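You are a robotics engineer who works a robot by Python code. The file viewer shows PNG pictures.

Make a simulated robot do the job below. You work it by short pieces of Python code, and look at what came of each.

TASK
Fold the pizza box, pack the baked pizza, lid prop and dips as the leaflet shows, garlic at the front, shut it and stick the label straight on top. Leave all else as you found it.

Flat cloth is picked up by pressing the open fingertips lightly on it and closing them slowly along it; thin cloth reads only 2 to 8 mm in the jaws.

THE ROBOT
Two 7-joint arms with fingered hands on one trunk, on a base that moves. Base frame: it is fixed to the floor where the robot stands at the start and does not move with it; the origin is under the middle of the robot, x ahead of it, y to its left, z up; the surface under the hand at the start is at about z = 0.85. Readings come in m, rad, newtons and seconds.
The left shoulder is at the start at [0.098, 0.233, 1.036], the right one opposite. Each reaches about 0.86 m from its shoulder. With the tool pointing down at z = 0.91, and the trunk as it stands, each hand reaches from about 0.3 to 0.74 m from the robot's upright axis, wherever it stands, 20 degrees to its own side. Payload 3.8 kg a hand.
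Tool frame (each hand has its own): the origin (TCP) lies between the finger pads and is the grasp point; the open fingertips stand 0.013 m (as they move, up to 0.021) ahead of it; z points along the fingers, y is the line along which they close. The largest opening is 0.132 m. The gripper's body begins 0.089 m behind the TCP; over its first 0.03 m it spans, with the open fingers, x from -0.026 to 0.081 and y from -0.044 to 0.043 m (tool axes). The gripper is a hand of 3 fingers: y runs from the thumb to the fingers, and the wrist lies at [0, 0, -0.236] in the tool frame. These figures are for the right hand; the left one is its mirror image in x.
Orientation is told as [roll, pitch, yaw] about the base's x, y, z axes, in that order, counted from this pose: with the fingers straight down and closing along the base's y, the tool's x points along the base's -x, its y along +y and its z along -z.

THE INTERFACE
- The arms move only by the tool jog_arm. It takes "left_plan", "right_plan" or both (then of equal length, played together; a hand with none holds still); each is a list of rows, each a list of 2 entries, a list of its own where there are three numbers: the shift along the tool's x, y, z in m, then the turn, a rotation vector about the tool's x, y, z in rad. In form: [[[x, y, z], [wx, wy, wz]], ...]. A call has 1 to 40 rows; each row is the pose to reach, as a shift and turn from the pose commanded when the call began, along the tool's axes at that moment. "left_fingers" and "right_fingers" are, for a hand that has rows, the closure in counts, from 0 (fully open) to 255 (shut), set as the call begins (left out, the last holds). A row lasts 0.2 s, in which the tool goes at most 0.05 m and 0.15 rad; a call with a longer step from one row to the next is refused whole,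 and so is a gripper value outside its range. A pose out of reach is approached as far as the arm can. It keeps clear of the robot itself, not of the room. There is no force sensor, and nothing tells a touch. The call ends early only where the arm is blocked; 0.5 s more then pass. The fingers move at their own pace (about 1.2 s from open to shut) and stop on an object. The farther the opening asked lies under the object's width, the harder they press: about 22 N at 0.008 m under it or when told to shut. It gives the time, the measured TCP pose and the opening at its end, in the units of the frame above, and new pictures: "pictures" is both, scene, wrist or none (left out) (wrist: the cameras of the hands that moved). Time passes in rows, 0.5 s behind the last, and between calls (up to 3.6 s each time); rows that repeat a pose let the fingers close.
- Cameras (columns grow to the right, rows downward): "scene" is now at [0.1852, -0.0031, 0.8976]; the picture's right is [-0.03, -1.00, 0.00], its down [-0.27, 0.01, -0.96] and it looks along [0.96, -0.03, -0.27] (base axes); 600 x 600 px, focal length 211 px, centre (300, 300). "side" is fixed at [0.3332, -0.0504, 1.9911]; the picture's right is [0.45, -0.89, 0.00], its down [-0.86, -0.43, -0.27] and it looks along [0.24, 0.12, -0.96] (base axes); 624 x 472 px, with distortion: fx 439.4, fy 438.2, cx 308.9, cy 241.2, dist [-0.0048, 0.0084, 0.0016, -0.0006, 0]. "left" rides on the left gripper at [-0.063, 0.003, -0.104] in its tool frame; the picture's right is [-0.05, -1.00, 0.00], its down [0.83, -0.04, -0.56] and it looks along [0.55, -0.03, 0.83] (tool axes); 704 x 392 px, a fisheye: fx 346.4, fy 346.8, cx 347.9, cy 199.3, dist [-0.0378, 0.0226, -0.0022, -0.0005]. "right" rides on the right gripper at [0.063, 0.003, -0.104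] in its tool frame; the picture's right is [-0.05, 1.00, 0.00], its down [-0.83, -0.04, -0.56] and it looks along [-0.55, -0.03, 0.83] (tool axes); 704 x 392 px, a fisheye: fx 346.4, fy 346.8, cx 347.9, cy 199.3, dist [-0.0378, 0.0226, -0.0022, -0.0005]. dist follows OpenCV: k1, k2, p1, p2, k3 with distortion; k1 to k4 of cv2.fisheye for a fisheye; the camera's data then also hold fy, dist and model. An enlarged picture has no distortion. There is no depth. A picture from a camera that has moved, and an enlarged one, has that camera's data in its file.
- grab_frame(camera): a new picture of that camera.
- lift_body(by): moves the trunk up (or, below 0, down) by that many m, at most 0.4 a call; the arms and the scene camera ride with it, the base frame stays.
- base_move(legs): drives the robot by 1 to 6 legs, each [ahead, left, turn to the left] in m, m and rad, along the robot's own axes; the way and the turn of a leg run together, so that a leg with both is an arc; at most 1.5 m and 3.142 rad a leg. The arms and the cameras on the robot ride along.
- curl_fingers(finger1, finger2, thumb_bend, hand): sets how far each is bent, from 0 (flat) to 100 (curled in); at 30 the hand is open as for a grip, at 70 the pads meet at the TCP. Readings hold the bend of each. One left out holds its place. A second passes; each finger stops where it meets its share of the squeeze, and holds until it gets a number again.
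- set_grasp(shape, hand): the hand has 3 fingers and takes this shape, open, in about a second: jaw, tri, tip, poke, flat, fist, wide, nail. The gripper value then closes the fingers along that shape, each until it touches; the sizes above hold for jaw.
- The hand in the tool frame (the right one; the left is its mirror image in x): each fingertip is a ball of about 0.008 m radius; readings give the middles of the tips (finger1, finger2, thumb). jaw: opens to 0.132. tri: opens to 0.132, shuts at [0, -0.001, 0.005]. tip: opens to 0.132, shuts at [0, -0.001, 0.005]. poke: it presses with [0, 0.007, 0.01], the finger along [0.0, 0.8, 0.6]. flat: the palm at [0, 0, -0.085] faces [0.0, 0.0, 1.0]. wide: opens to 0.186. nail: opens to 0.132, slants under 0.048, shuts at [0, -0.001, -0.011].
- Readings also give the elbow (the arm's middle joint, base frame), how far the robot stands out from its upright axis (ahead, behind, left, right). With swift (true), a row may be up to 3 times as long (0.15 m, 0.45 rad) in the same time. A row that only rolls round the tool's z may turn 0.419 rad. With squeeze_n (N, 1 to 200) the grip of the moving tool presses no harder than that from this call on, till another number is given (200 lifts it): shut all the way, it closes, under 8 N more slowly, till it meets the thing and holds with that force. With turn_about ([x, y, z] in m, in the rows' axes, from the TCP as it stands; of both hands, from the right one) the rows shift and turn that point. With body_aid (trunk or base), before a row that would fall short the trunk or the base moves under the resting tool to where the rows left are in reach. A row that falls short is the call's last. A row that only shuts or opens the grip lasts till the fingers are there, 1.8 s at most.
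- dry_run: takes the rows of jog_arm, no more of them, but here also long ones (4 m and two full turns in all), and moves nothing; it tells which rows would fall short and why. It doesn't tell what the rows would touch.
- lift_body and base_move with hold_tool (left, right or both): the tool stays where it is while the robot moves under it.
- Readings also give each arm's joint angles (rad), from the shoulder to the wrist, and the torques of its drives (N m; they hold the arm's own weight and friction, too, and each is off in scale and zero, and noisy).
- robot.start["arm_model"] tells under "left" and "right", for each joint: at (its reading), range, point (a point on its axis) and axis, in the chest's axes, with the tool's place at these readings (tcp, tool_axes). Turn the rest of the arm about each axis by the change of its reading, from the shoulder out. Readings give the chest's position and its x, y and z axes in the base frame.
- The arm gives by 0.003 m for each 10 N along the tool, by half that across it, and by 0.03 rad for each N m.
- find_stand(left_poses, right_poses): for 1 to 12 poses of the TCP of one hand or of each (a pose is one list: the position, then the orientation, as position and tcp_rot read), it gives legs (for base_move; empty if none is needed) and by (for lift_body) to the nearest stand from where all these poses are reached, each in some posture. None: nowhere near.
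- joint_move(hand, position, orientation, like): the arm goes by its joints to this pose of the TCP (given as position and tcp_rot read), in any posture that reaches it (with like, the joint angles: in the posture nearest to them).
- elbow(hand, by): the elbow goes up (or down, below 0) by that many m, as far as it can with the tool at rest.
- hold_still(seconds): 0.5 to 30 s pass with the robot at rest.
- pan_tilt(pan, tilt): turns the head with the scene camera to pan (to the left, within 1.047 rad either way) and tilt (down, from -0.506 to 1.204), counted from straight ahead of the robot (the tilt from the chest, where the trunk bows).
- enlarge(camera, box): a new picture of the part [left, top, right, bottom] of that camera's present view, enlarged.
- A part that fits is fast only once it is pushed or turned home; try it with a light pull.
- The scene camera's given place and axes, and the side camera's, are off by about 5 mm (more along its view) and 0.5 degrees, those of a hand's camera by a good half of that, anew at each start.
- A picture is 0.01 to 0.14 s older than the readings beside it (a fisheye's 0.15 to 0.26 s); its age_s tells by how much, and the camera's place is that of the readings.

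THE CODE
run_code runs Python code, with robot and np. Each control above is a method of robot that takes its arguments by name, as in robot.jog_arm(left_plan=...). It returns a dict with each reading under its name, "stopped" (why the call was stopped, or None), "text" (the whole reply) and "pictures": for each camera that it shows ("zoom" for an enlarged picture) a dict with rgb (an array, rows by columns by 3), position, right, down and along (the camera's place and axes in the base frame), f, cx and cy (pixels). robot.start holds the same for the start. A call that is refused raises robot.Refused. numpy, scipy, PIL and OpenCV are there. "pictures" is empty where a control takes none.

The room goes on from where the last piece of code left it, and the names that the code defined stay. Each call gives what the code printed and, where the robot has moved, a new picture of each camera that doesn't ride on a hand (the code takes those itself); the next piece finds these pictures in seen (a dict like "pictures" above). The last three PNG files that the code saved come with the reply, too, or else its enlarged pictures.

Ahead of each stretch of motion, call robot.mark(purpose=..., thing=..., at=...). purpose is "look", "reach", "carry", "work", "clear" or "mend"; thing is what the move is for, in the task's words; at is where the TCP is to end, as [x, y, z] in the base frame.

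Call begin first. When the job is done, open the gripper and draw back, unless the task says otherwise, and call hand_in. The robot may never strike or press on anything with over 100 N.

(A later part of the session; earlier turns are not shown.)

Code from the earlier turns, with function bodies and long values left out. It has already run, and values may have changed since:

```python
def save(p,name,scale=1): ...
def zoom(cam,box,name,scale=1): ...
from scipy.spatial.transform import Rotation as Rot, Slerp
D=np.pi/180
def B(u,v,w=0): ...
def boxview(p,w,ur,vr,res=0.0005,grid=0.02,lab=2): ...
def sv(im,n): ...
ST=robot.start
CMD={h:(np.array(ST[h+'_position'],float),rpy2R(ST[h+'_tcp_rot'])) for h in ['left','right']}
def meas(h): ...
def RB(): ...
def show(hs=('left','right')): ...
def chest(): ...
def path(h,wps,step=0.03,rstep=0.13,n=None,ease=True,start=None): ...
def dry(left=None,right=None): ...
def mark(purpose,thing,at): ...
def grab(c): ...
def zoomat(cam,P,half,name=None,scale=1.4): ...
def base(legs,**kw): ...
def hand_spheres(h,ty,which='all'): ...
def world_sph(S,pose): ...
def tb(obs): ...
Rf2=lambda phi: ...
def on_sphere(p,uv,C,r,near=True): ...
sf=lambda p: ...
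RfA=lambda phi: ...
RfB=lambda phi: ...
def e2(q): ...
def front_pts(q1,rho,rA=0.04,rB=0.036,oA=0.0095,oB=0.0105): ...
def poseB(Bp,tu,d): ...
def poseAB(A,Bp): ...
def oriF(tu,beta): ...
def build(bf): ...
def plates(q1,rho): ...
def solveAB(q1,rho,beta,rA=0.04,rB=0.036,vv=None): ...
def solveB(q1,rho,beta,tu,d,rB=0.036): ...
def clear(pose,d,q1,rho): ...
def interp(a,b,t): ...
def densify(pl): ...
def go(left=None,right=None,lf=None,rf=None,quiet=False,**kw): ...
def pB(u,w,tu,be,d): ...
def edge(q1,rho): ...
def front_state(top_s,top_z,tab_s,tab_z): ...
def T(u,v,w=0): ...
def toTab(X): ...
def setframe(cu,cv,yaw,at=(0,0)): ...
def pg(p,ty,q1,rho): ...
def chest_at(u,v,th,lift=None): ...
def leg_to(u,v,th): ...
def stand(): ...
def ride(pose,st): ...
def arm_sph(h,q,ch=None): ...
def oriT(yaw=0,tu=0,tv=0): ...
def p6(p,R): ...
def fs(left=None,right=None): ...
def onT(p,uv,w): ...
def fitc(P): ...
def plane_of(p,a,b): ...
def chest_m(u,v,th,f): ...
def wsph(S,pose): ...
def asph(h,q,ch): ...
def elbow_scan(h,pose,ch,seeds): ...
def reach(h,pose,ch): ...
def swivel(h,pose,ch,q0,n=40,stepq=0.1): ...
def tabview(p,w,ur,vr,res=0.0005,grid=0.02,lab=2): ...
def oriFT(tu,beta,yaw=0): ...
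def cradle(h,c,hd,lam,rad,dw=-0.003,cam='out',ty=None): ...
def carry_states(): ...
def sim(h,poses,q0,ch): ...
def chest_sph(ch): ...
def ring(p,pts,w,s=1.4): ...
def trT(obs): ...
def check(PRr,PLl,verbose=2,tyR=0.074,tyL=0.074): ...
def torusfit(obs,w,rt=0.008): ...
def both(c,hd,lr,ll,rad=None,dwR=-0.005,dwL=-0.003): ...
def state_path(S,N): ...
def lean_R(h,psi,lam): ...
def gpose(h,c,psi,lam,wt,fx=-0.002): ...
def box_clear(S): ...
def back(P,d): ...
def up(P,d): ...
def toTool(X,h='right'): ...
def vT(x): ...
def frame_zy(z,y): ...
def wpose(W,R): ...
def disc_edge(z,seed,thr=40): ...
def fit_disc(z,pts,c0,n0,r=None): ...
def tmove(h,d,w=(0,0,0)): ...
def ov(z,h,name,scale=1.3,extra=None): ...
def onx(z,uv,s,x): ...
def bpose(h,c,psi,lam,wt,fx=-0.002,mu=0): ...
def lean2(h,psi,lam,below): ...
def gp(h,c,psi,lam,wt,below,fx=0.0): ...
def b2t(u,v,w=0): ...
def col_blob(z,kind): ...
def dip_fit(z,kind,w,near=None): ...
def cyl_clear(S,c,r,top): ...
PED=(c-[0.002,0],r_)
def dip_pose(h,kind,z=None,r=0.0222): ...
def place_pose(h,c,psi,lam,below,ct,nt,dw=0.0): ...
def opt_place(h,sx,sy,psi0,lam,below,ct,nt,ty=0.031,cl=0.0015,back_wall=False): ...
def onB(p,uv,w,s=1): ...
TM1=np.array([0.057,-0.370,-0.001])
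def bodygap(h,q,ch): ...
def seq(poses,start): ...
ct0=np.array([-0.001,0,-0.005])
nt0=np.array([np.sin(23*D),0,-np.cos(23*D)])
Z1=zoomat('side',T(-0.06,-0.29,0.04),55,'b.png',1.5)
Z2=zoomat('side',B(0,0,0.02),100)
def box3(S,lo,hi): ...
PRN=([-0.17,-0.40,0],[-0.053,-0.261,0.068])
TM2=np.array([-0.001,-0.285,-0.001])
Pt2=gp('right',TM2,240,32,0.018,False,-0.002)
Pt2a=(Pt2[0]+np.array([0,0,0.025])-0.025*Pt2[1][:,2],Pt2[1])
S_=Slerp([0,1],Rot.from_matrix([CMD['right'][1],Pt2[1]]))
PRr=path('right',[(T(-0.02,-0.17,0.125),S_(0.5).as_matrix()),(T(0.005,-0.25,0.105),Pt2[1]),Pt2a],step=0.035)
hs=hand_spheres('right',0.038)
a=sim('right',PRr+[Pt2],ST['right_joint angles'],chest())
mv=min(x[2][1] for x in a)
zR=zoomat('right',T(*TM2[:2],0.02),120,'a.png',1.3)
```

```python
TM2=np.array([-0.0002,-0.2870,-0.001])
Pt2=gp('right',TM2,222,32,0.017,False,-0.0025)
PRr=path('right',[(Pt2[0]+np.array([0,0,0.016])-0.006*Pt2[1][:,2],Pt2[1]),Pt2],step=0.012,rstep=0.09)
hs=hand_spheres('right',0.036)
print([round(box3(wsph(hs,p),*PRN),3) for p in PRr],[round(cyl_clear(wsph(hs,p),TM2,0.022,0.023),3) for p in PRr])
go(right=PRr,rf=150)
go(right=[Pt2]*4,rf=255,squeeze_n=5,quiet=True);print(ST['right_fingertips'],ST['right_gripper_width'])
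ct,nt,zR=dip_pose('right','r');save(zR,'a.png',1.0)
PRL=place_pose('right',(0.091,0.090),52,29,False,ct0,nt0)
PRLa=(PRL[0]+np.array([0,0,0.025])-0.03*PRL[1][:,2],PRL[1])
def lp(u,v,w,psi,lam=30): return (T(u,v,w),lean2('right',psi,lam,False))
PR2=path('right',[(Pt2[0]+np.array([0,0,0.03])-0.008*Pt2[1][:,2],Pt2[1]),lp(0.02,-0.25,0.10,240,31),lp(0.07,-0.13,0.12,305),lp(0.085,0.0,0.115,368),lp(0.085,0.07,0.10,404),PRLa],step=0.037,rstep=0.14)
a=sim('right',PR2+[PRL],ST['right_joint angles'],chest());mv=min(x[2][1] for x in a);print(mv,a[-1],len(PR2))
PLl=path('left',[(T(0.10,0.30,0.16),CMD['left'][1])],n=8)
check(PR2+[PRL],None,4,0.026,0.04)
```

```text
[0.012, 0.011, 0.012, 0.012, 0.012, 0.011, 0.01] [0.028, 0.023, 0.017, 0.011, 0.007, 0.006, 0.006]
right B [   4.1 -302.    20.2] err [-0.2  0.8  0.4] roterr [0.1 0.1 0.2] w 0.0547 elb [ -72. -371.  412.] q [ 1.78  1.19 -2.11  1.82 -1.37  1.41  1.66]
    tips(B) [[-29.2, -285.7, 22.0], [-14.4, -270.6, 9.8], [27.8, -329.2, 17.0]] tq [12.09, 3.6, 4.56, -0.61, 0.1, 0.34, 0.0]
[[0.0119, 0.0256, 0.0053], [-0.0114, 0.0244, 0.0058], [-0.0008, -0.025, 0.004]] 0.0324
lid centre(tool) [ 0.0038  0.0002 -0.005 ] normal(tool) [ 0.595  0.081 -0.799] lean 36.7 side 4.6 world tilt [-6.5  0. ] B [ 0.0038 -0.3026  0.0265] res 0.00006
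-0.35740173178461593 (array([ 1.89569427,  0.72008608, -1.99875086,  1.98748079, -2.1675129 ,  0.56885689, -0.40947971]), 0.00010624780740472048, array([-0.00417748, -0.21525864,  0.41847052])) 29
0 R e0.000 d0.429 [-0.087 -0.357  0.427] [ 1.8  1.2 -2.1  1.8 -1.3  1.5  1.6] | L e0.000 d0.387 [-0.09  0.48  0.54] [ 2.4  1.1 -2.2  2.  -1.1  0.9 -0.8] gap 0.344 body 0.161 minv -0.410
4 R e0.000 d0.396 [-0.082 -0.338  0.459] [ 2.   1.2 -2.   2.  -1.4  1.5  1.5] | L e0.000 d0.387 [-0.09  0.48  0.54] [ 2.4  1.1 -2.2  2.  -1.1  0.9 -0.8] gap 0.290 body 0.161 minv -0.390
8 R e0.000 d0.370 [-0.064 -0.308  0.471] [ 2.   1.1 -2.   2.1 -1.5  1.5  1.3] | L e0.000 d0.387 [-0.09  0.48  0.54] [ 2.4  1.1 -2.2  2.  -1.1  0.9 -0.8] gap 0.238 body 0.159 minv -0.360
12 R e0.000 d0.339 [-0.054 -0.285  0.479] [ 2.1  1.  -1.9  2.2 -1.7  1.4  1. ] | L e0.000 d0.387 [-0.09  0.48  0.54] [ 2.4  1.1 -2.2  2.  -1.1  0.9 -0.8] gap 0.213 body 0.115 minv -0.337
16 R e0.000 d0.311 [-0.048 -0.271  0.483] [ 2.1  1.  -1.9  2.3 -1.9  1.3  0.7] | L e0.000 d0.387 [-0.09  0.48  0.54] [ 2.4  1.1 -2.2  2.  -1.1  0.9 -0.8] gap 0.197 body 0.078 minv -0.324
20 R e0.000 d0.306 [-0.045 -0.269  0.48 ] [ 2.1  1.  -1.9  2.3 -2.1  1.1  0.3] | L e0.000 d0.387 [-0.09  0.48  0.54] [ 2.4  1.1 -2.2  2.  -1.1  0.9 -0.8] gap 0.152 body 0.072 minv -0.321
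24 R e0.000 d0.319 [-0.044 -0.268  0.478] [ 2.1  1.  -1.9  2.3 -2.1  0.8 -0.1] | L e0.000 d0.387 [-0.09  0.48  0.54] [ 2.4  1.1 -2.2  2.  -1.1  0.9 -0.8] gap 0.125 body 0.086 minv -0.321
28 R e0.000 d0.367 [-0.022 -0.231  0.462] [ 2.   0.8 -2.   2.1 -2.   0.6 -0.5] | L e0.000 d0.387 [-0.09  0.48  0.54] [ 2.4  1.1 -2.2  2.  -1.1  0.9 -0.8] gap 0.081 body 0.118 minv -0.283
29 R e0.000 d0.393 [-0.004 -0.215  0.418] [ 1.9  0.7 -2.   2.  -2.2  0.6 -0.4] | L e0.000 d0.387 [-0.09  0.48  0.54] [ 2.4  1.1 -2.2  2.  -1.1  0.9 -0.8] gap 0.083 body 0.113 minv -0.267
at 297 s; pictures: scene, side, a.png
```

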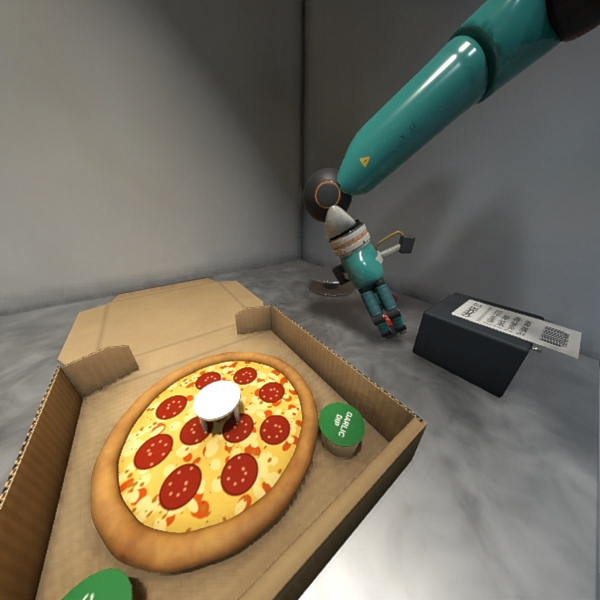

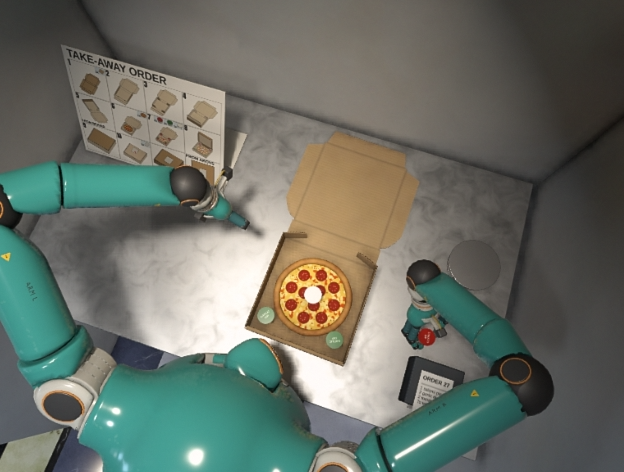

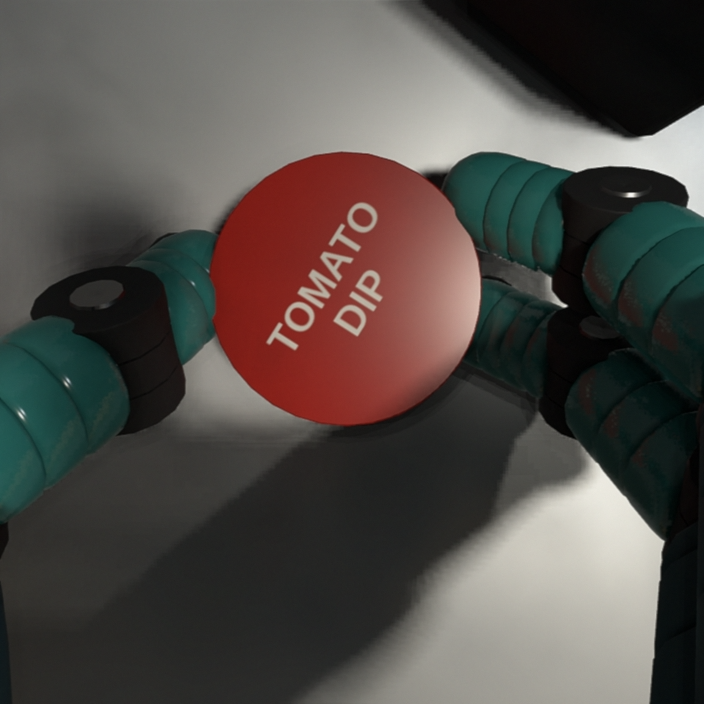

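```python
r=dry(right=PR2+[PRL])
mark('carry','tomato dip',PRL[0])
go(right=PR2)
pR=grab('right');save(pR,'a.png',1.6)
zS=zoomat('side',B(0.08,0.08,0.03),55,'b.png',1.6)
zH=zoomat('scene',meas('right')[0],70,'c.png',1.6)
ct_,nt_,zR=dip_pose('right','r')
```

```text
dry: right hand would fall short: row 28 (row 28: the arm would meet the other arm; short by 0.01 m and 4.154 rad; another posture of the arm reaches the last pose; with body_aid the robot looks for a place from which the rows are in reach)
right B [83.2 80.2 74.2] err [ 0.7  1.  -0.8] roterr [0.  0.2 0.3] w 0.0318 elb [ -18. -247.  462.] q [ 2.03  0.81 -2.    2.09 -2.02  0.57 -0.48]
    tips(B) [[110.3, 75.4, 75.8], [98.1, 59.6, 63.5], [64.2, 96.4, 70.4]] tq [13.19, 3.36, 5.84, -1.38, -0.29, -0.31, 0.03]
lid centre(tool) [ 0.0165 -0.0019 -0.0407] normal(tool) [ 0.329 -0.711 -0.622] lean 27.9 side -45.3 world tilt [-32.6  24.3] B [0.0786 0.0771 0.1178] res 0.00020
at 303 s; pictures: scene, side, a.png, b.png, c.png
```

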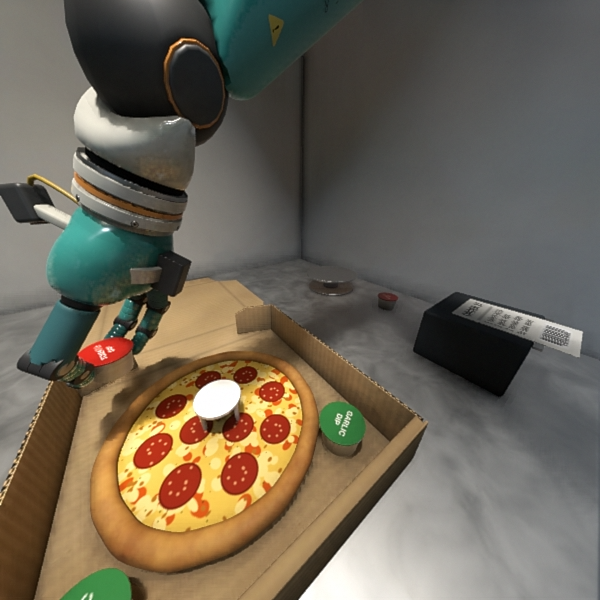

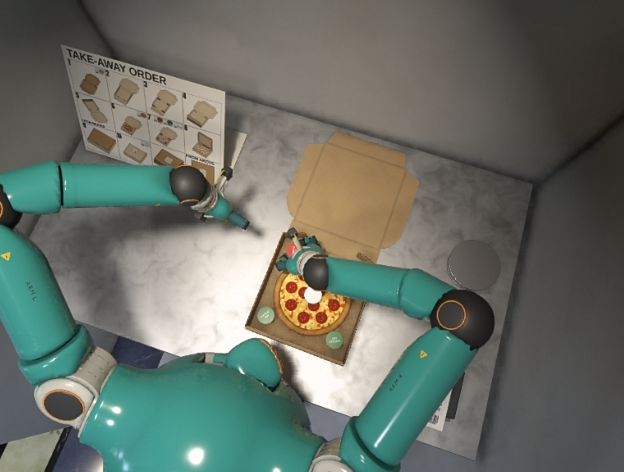

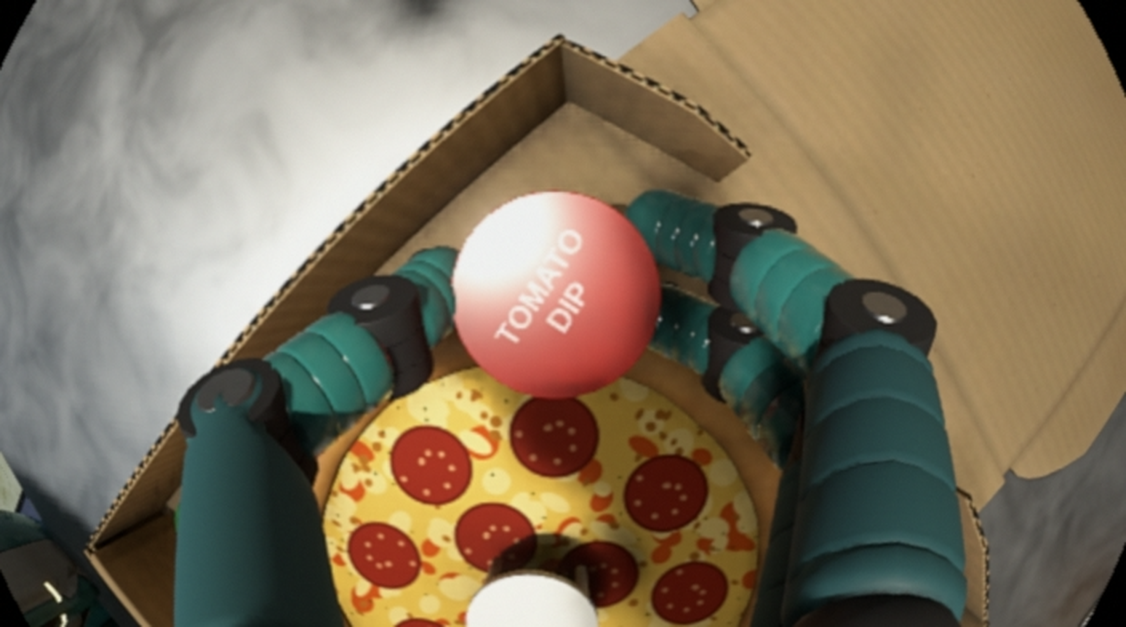

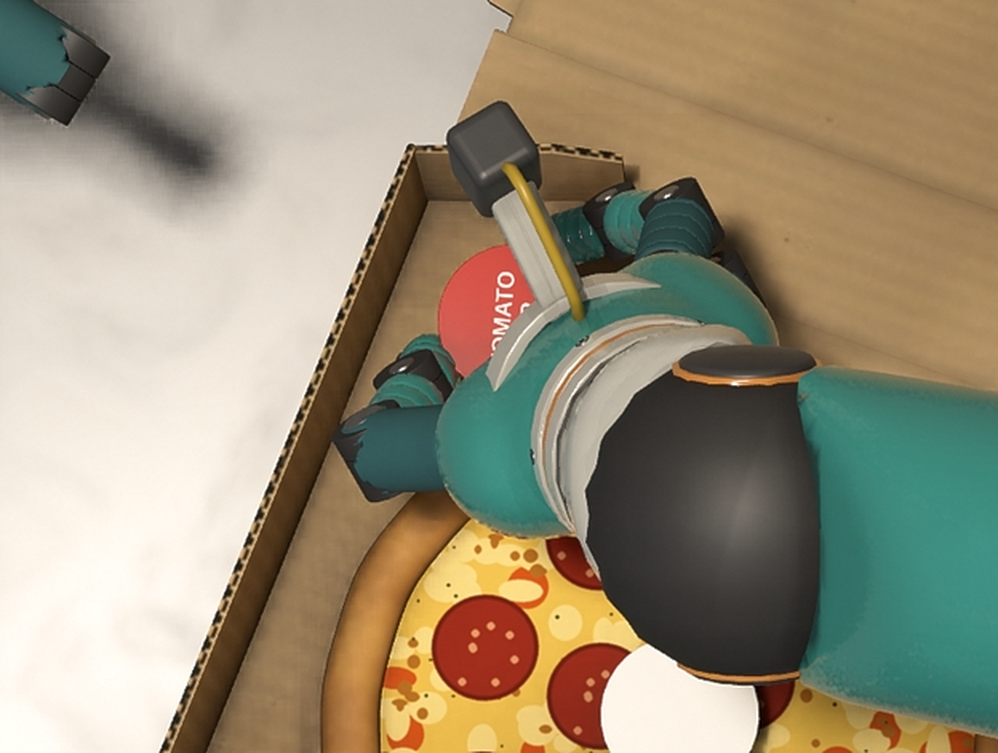

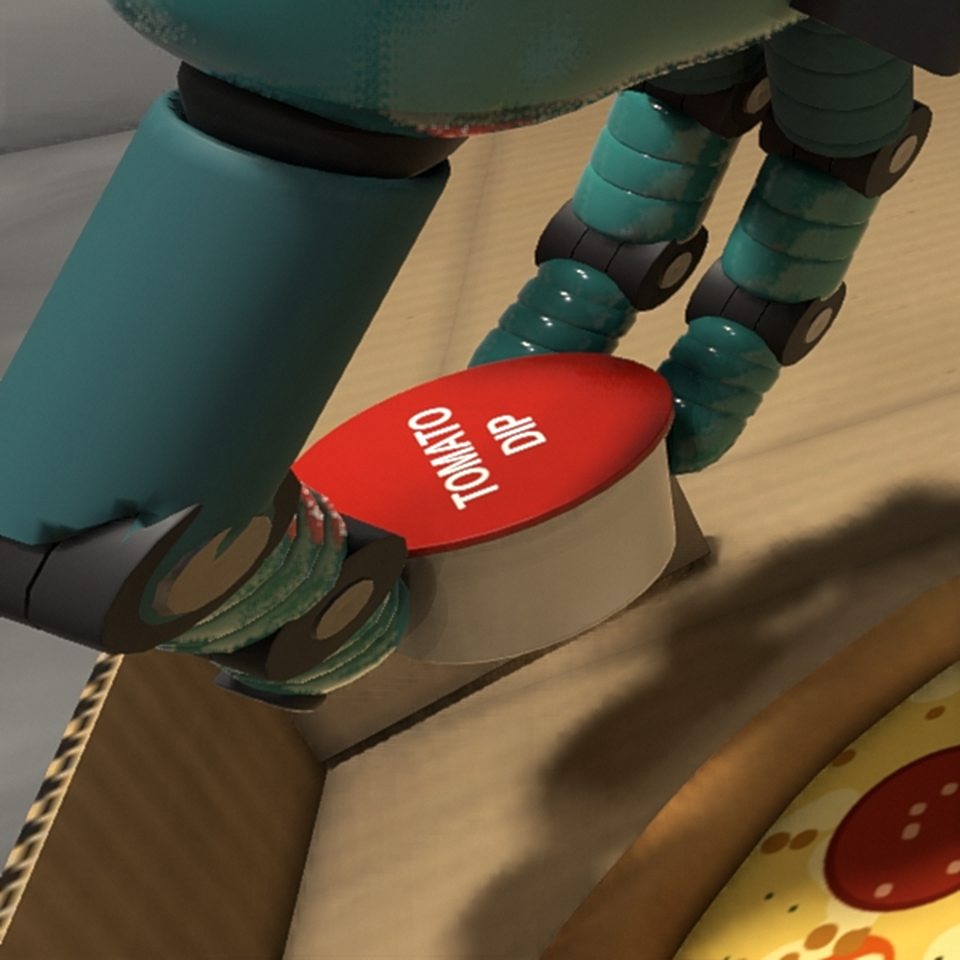

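```python
p,R=meas('right')
pe=np.array([(555,191),(500,205),(463,250),(454,295),(470,350),(510,387),(558,398),(615,380),(650,340),(661,295),(645,240),(605,203)])/1.6
c,n,e=fit_disc(pR,pe,p,np.array([0.001,0,1.]),0.0222);print(toTool(c,'right').round(4),(R.T@n).round(3),e)
pe=np.array([(590,352),(520,358),(440,378),(360,415),(300,462),(430,549),(500,535),(580,500),(640,455),(670,415),(665,385),(635,360)])/1.6
c2,n2,e=fit_disc(zH,pe,p,np.array([0.001,0,1.]),0.0218);print(toTool(c2,'right').round(4),(R.T@n2).round(3),e)
for nm,w,pts in [('left wall foot',0.002,[(566,103),(490,163),(410,235)]),('left wall top in',0.054,[(563,44),(430,148),(290,290),(105,535)]),('ear top',0.053,[(575,47),(690,107),(748,156)]),('crust',0.008,[(318,480)])]:
    X=np.array([onB(pR,uv,w,1.6) for uv in pts]);print(nm,X[:,:2].round(4).tolist())
print('prop',onB(pR,(531,574),0.04,1.6))
```

```text
[ 0.0011 -0.0006 -0.0051] [ 0.467 -0.036 -0.883] 6.914439881729081e-05
[0.0051 0.0065 0.001 ] [ 0.386 -0.034 -0.922] 0.0001502225684274139
left wall foot [[0.1259, 0.1292], [0.0908, 0.1297], [0.052, 0.1291]]
left wall top in [[0.1264, 0.1302], [0.0805, 0.1309], [0.0241, 0.1293], [-0.1197, 0.1247]]
ear top [[0.1285, 0.1278], [0.1413, 0.0949], [0.1451, 0.0747]]
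crust [[-0.0396, 0.0838]]
prop [0.01667722 0.01606666 0.04      ]
at 303 s; pictures: none, as the robot has not moved
```

```python
ct=np.array([0.001,-0.0003,-0.005]);nt=np.array([np.sin(24*D),0,-np.cos(24*D)])
PRL=place_pose('right',(0.091,0.0905),50,28,False,ct,nt,0.0)
print(np.array(box_clear(world_sph(hand_spheres('right',0.031),PRL))).round(4))
Pm=(PRL[0]+np.array([0,0,0.012])-0.004*PRL[1][:,2],PRL[1])
PRr=path('right',[Pm,PRL],step=0.012)
hs=hand_spheres('right',0.025)
print([np.round(np.array(box_clear(world_sph(hs,p)))*1000,1).tolist() for p in PRr]);S=world_sph(hs,PRL);print((S[:,2]-S[:,3]).min())
go(right=PRr)
pR=grab('right');save(pR,'a.png',1.6)
zH=zoomat('scene',B(0.09,0.09,0.015),60,'c.png',1.6)
```

```text
[0.0053 0.1505 0.0136]
[[22.6, 151.9, 34.3], [17.9, 152.0, 27.9], [14.1, 152.3, 21.2], [11.6, 152.7, 15.9], [10.0, 153.0, 13.3], [8.0, 153.4, 11.5]]
0.0032558478895082857
right B [91.3 89.2 23.7] err [ 0.2 -0.9  1.5] roterr [-0.2  0.1  0.3] w 0.0319 elb [   1. -230.  418.] q [ 1.9   0.71 -1.99  1.99 -2.14  0.6  -0.4 ]
    tips(B) [[118.1, 83.6, 25.2], [105.3, 68.0, 13.3], [72.8, 106.1, 19.8]] tq [13.24, 3.31, 4.98, -0.34, -0.01, -0.13, 0.04]
at 305 s; pictures: scene, side, a.png, c.png
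```

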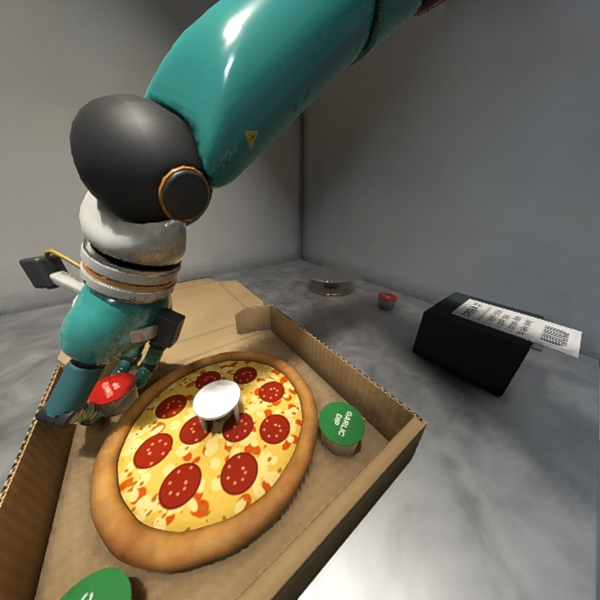

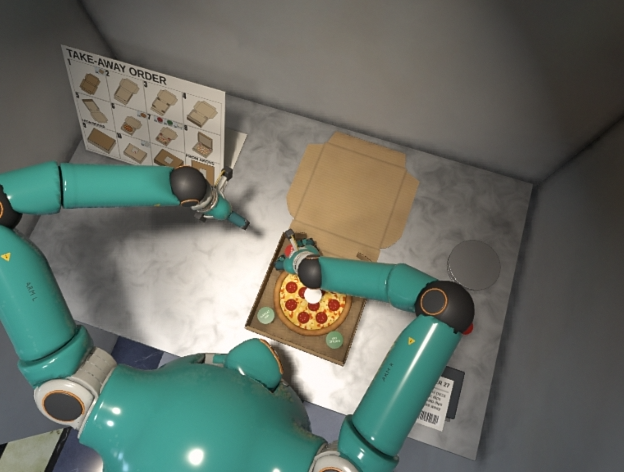

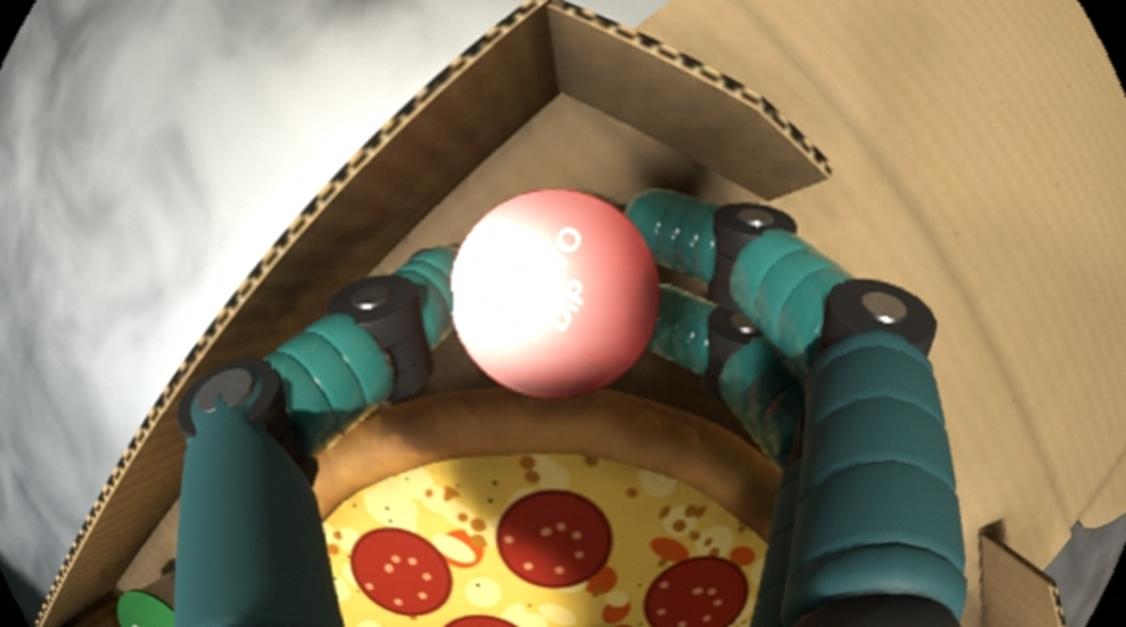

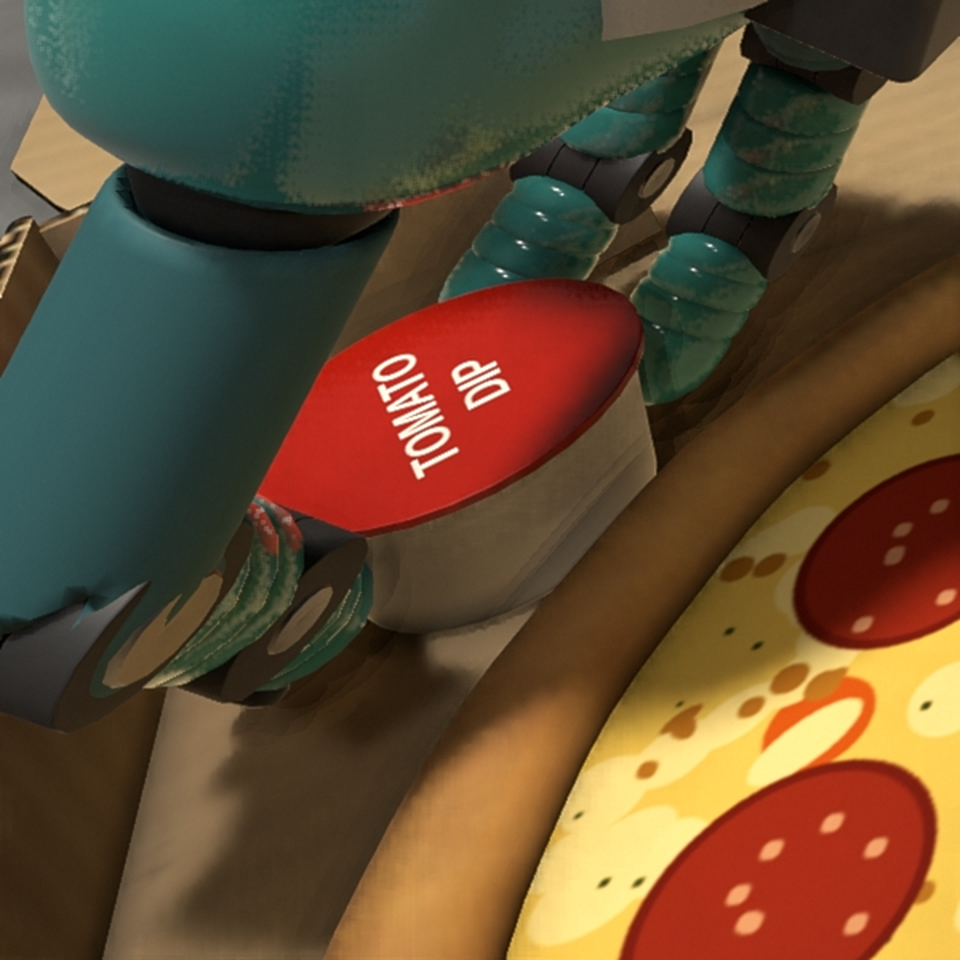

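```python
P2=(PRL[0]+RB()@np.array([0.0005,0.002,-0.0013]),PRL[1])
z=zoomat('scene',T(*TM1[:2],0.02),20);print(dip_fit(z,'r',0.023,T(*TM1[:2],0.023)))
TM1=np.array([0.057,-0.372,-0.001])
Pt1=gp('right',TM1,250,32,0.017,False,-0.0025)
Pt1a=(Pt1[0]+np.array([0,0,0.025])-0.025*Pt1[1][:,2],Pt1[1])
zax=P2[1][:,2]
out=[P2,P2]+[(P2[0]-d*zax+np.array([0,0,e]),P2[1]) for d,e in [(0.004,0.001),(0.014,0.003),(0.030,0.007),(0.05,0.014)]]
PRr=path('right',[lp(0.085,0.05,0.11,395),lp(0.085,-0.05,0.125,345),lp(0.08,-0.2,0.12,290),lp(0.07,-0.325,0.10,255,31),Pt1a],step=0.04,rstep=0.14,start=out[-1])
a=sim('right',out+PRr+[Pt1],ST['right_joint angles'],chest());mv=min(x[2][1] for x in a);print(mv,a[-1],len(PRr))
S=wsph(hand_spheres('right',0.038),Pt1);print(cyl_clear(S,PED[0],PED[1],0.036),(S[:,1]-S[:,3]).min(),box3(S,*PRN))
assert mv>-0.39
go(right=[P2],quiet=True)
mark('clear','tomato dip',out[-1][0])
go(right=out,rf=168,quiet=True)
pR=grab('right');save(pR,'b.png',1.6)
mark('reach','tomato dip',Pt1[0])
go(right=PRr,rf=145)
print(toTab(ST['right_elbow']))
zR=zoomat('right',T(*TM1[:2],0.02),120,'a.png',1.3)
print([dip_fit(zR,'r',w,T(*TM1[:2],0.023)) for w in (0.023,0.025)])
```

```text
[ 0.0593 -0.3649  0.0212]
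-0.3713146147338795 (array([ 1.78450448,  1.27005214, -2.15515474,  1.74903463, -1.65388325,  1.33919123,  1.15151326]), 2.2199976648760564e-05, array([-0.09638931, -0.37068515,  0.41383686])) 24
0.02516610915000779 -0.3979856912235354 0.04883884461792138
right B [  67.  -371.8   66.8] err [-1.5  1.5  0.8] roterr [-0.   0.1 -0.1] w 0.0566 elb [ -98. -390.  435.] q [ 1.87  1.3  -2.12  1.79 -1.61  1.44  1.13]
    tips(B) [[28.7, -373.1, 69.2], [36.0, -354.2, 55.5], [102.0, -385.1, 62.7]] tq [11.66, 1.82, 5.35, -1.51, -0.16, 0.4, -0.04]
[-0.10602393 -0.3711727   0.4347    ]
[array([ 0.0541, -0.3728,  0.0199]), array([ 0.0541, -0.3726,  0.0197])]
at 313 s; pictures: scene, side, b.png, a.png
```

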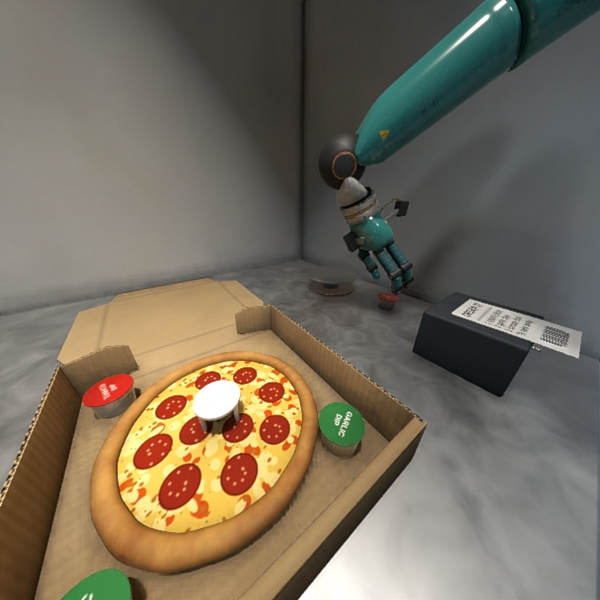

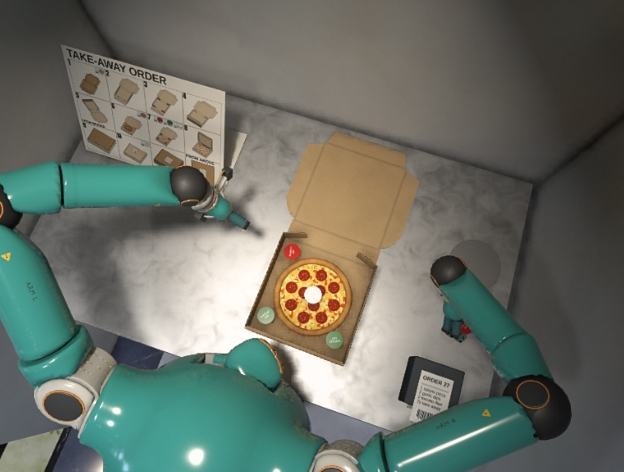

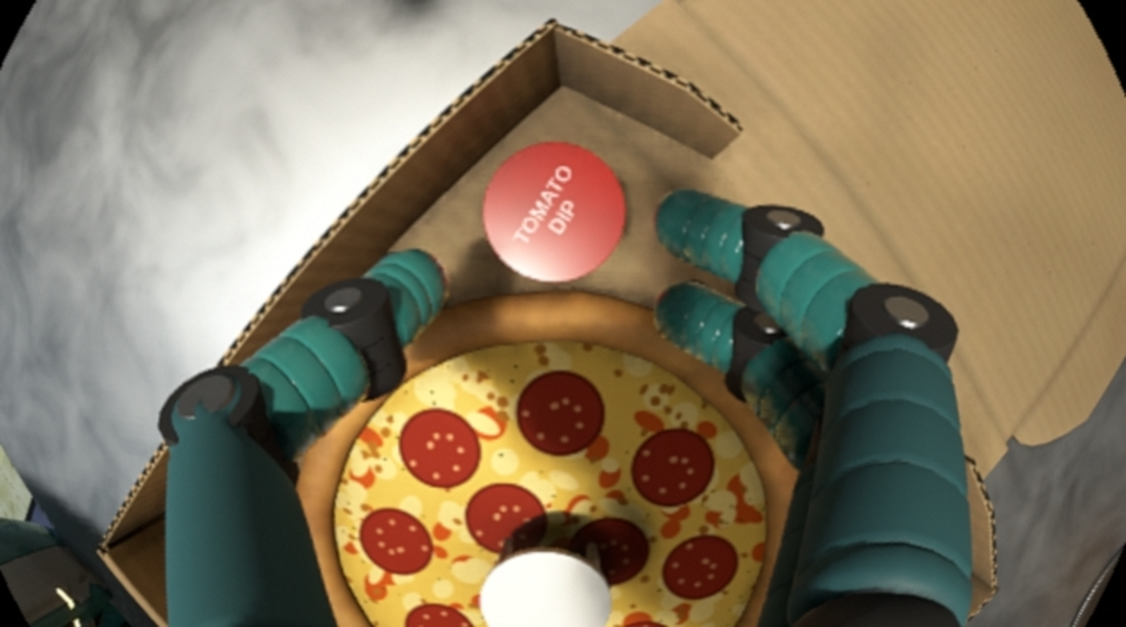

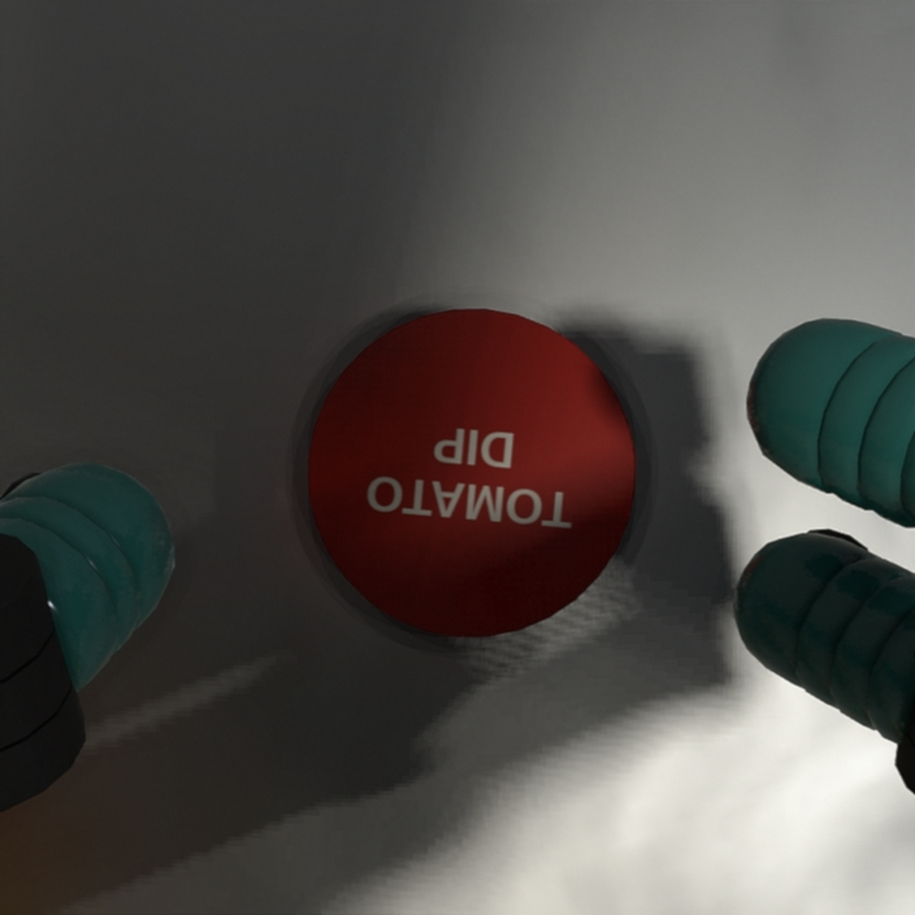

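```python
c,r_,e=ring(zR,[(309,470),(635,470),(472,309),(472,636),(357,357),(587,357),(587,587),(357,587)],0.024,1.3);print(c,r_)
TM1=np.array([c[0]+0.0007,c[1]-0.0005,-0.001])
Pt1=gp('right',TM1,250,32,0.017,False,-0.0025)
PRr=path('right',[(Pt1[0]+np.array([0,0,0.016])-0.006*Pt1[1][:,2],Pt1[1]),Pt1],step=0.012)
go(right=PRr)
go(right=[Pt1]*4,rf=255,squeeze_n=5,quiet=True);print(ST['right_fingertips'],ST['right_gripper_width'])
zR=zoom('right',[200,90,500,330],'b.png',1.0)
assert 0.029<ST['right_gripper_width']<0.036
PRR=place_pose('right',(0.091,-0.090),-52,28,False,ct,nt)
PRRa=(PRR[0]+np.array([0,0,0.025])-0.03*PRR[1][:,2],PRR[1])
PR2=path('right',[(Pt1[0]+np.array([0,0,0.03])-0.008*Pt1[1][:,2],Pt1[1]),lp(0.065,-0.32,0.095,258,31),lp(0.075,-0.19,0.115,285),lp(0.08,-0.085,0.105,304),PRRa],step=0.037,rstep=0.14)
a=sim('right',PR2+[PRR],ST['right_joint angles'],chest());mv=min(x[2][1] for x in a);print(mv,a[-1],len(PR2))
assert mv>-0.39
mark('carry','tomato dip',PRR[0])
go(right=PR2)
pR=grab('right');save(pR,'a.png',1.6)
zH=zoomat('scene',meas('right')[0],50,'c.png',1.6)
```

```text
[ 0.05585657 -0.37116473] 0.021888115873649625
right B [  62.7 -385.9   22.1] err [-1.3 -0.3  2.3] roterr [ 0.   0.1 -0. ] w 0.0566 elb [ -88. -390.  418.] q [ 1.79  1.27 -2.16  1.75 -1.65  1.34  1.16]
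    tips(B) [[24.4, -387.2, 24.5], [31.6, -368.3, 10.8], [97.6, -399.2, 18.0]] tq [11.64, 2.87, 4.74, -1.47, -0.27, 0.32, 0.03]
[[0.0119, 0.0245, 0.0055], [-0.0125, 0.0249, 0.0048], [-0.0005, -0.0245, 0.0039]] 0.0338
-0.37492207281677753 (array([ 1.89257137,  0.73975392, -1.98732334,  1.99729647, -1.85609196,  1.31373343,  1.06705684]), 2.6417745897081664e-05, array([-0.00386162, -0.22056896,  0.41594324])) 12
right B [ 82.3 -77.7  74.5] err [0.4 1.2 0.8] roterr [-0.   0.1  0.3] w 0.0338 elb [ -11. -238.  449.] q [ 1.98  0.78 -1.92  2.05 -1.75  1.38  1.03]
    tips(B) [[71.2, -103.1, 75.3], [57.3, -86.2, 64.4], [102.4, -63.6, 70.8]] tq [13.35, 4.19, 5.23, -0.75, -0.37, 0.28, 0.05]
at 319 s; pictures: scene, side, b.png, a.png, c.png
```

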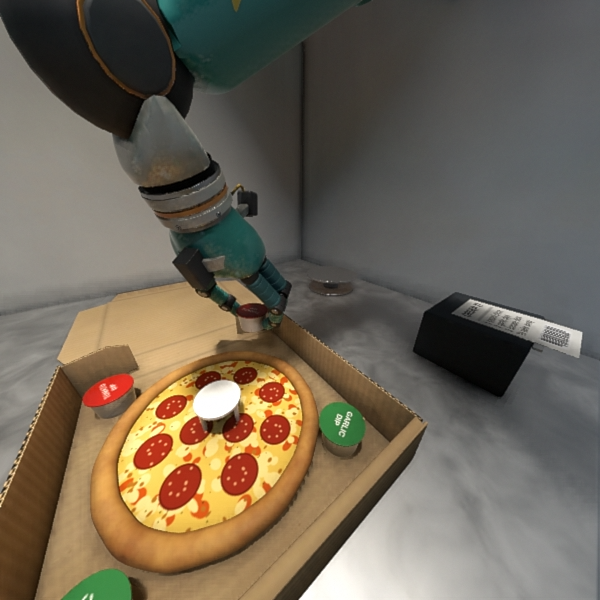

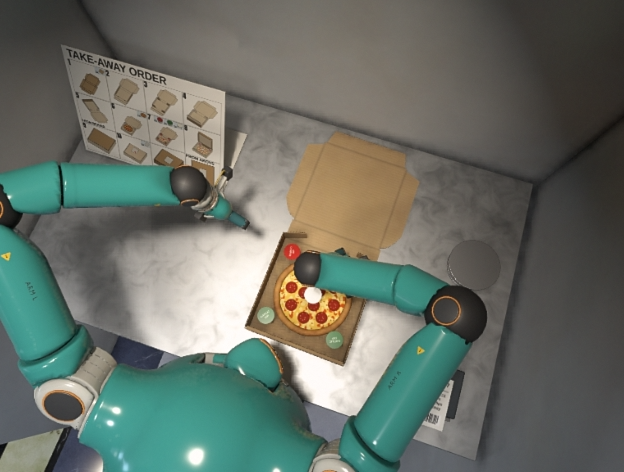

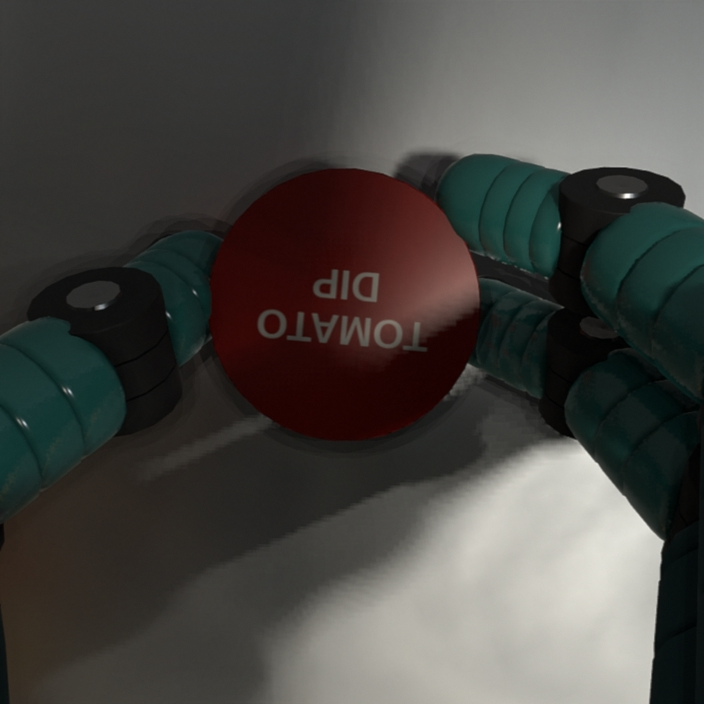

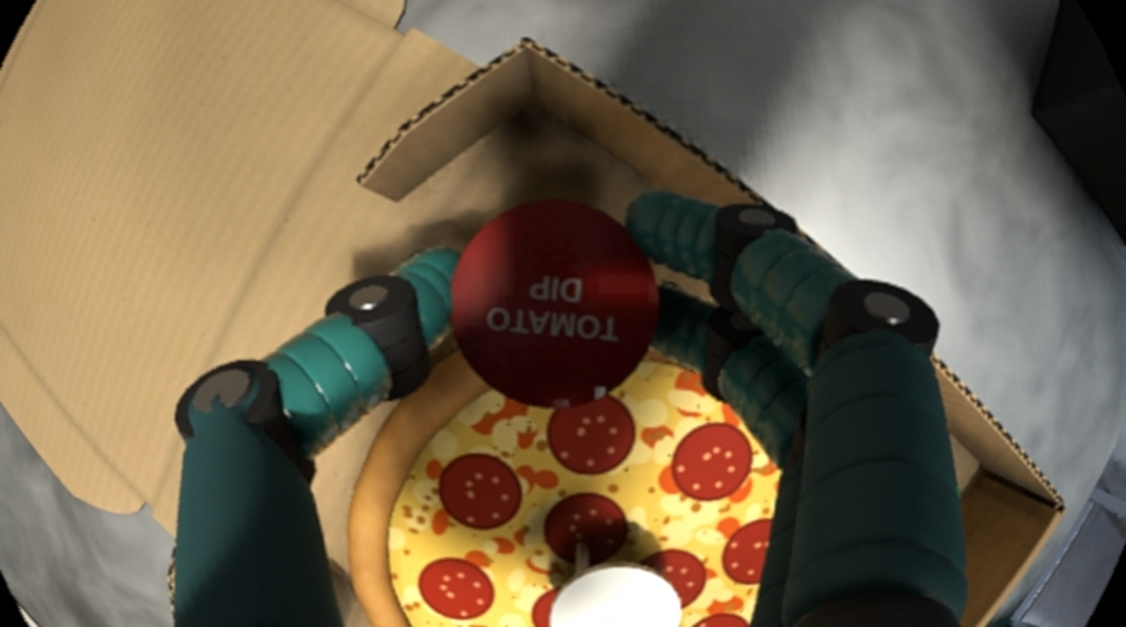

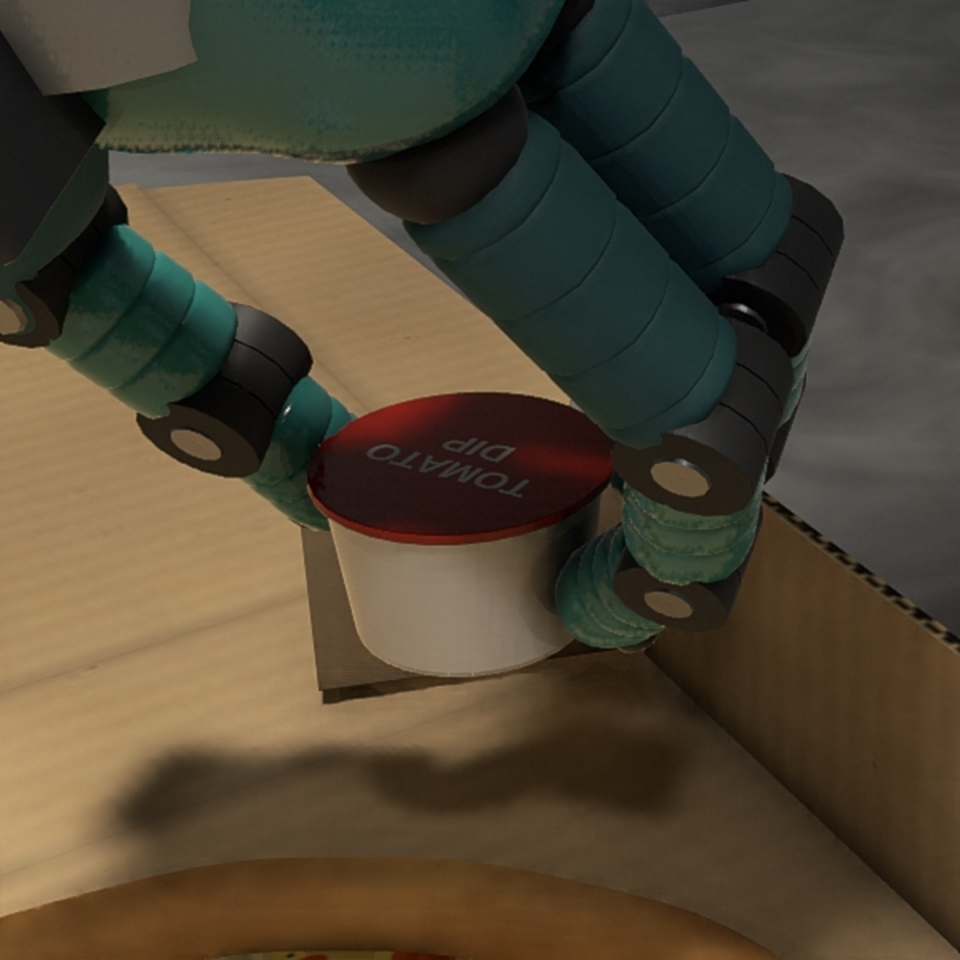

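```python
p,R=meas('right')
pe=np.array([(555,198),(500,214),(463,255),(452,302),(467,355),(505,392),(555,406),(610,392),(648,348),(659,302),(645,248),(605,211)])/1.6
c,n,e=fit_disc(pR,pe,p,np.array([0.001,0,1.]),0.0222);print(toTool(c,'right').round(4),(R.T@n).round(3),e)
for nm,w,pts in [('right wall foot',0.002,[(535,108),(590,145),(640,180)]),('right wall top in',0.054,[(530,46),(640,115),(735,187),(1055,505)]),('ear top',0.053,[(520,48),(410,125),(362,181)])]:
    X=np.array([onB(pR,uv,w,1.6) for uv in pts]);print(nm,X[:,:2].round(4).tolist())
ct=np.array([0.0,-0.0003,-0.005]);nt=np.array([np.sin(25*D),0,-np.cos(25*D)])
for psi in (-45,-52,-60,-68):
    P=place_pose('right',(0.092,-0.091),psi,29,False,ct,nt,0.0);S=world_sph(hand_spheres('right',0.031),P)
    print(psi,np.array(box_clear(S)).round(4),(S[:,0]+S[:,3])[(S[:,2]<0.062)&(S[:,1]<-0.065)].max().round(3))
```

```text
[ 0.0013 -0.0017 -0.0051] [ 0.483 -0.052 -0.874] 5.212423072210894e-05
right wall foot [[0.1279, -0.1229], [0.1038, -0.1229], [0.0822, -0.1231]]
right wall top in [[0.1284, -0.1265], [0.0931, -0.1273], [0.0616, -0.1271], [-0.1292, -0.1278]]
ear top [[0.1306, -0.1248], [0.1425, -0.0903], [0.1448, -0.0703]]
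-45 [-0.0039  0.1474  0.0121] 0.127
-52 [-0.0022  0.1458  0.0078] 0.131
-60 [0.0003 0.1452 0.0031] 0.136
-68 [ 0.0032  0.1459 -0.001 ] 0.142
at 319 s; pictures: none, as the robot has not moved
```

```python
ct=np.array([0.001,-0.001,-0.005])
PRR=place_pose('right',(0.093,-0.0885),-58,29,False,ct,nt,-0.001)
S=world_sph(hand_spheres('right',0.031),PRR);print(np.array(box_clear(S)).round(4),(S[:,2]-S[:,3]).min())
Pm=(PRR[0]+np.array([0,0,0.012])-0.004*PRR[1][:,2],PRR[1])
PRr=path('right',[Pm,PRR],step=0.012)
hs=hand_spheres('right',0.025)
print([np.round(np.array(box_clear(world_sph(hs,p)))*1000,1).tolist() for p in PRr])
go(right=PRr)
pR=grab('right');save(pR,'a.png',1.6)
zH=zoomat('scene',B(0.09,-0.09,0.015),45,'c.png',1.6)
```

```text
[0.0024 0.1452 0.0013] 0.0021090558847969357
[[18.6, 145.9, 30.6], [13.0, 146.3, 23.2], [10.0, 146.9, 15.1], [8.2, 147.4, 8.2], [6.6, 147.9, 4.3], [5.6, 148.3, 1.2]]
right B [ 92.5 -89.   23.8] err [ 0.4 -0.1  2.5] roterr [-0.4  0.1  0.2] w 0.0337 elb [   1. -224.  412.] q [ 1.88  0.7  -1.97  1.93 -1.8   1.36  1.12]
    tips(B) [[78.7, -113.2, 24.9], [66.8, -95.1, 13.6], [114.0, -77.3, 20.0]] tq [12.49, 2.71, 4.95, -0.72, -0.04, -0.32, 0.09]
at 321 s; pictures: scene, side, a.png, c.png
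```

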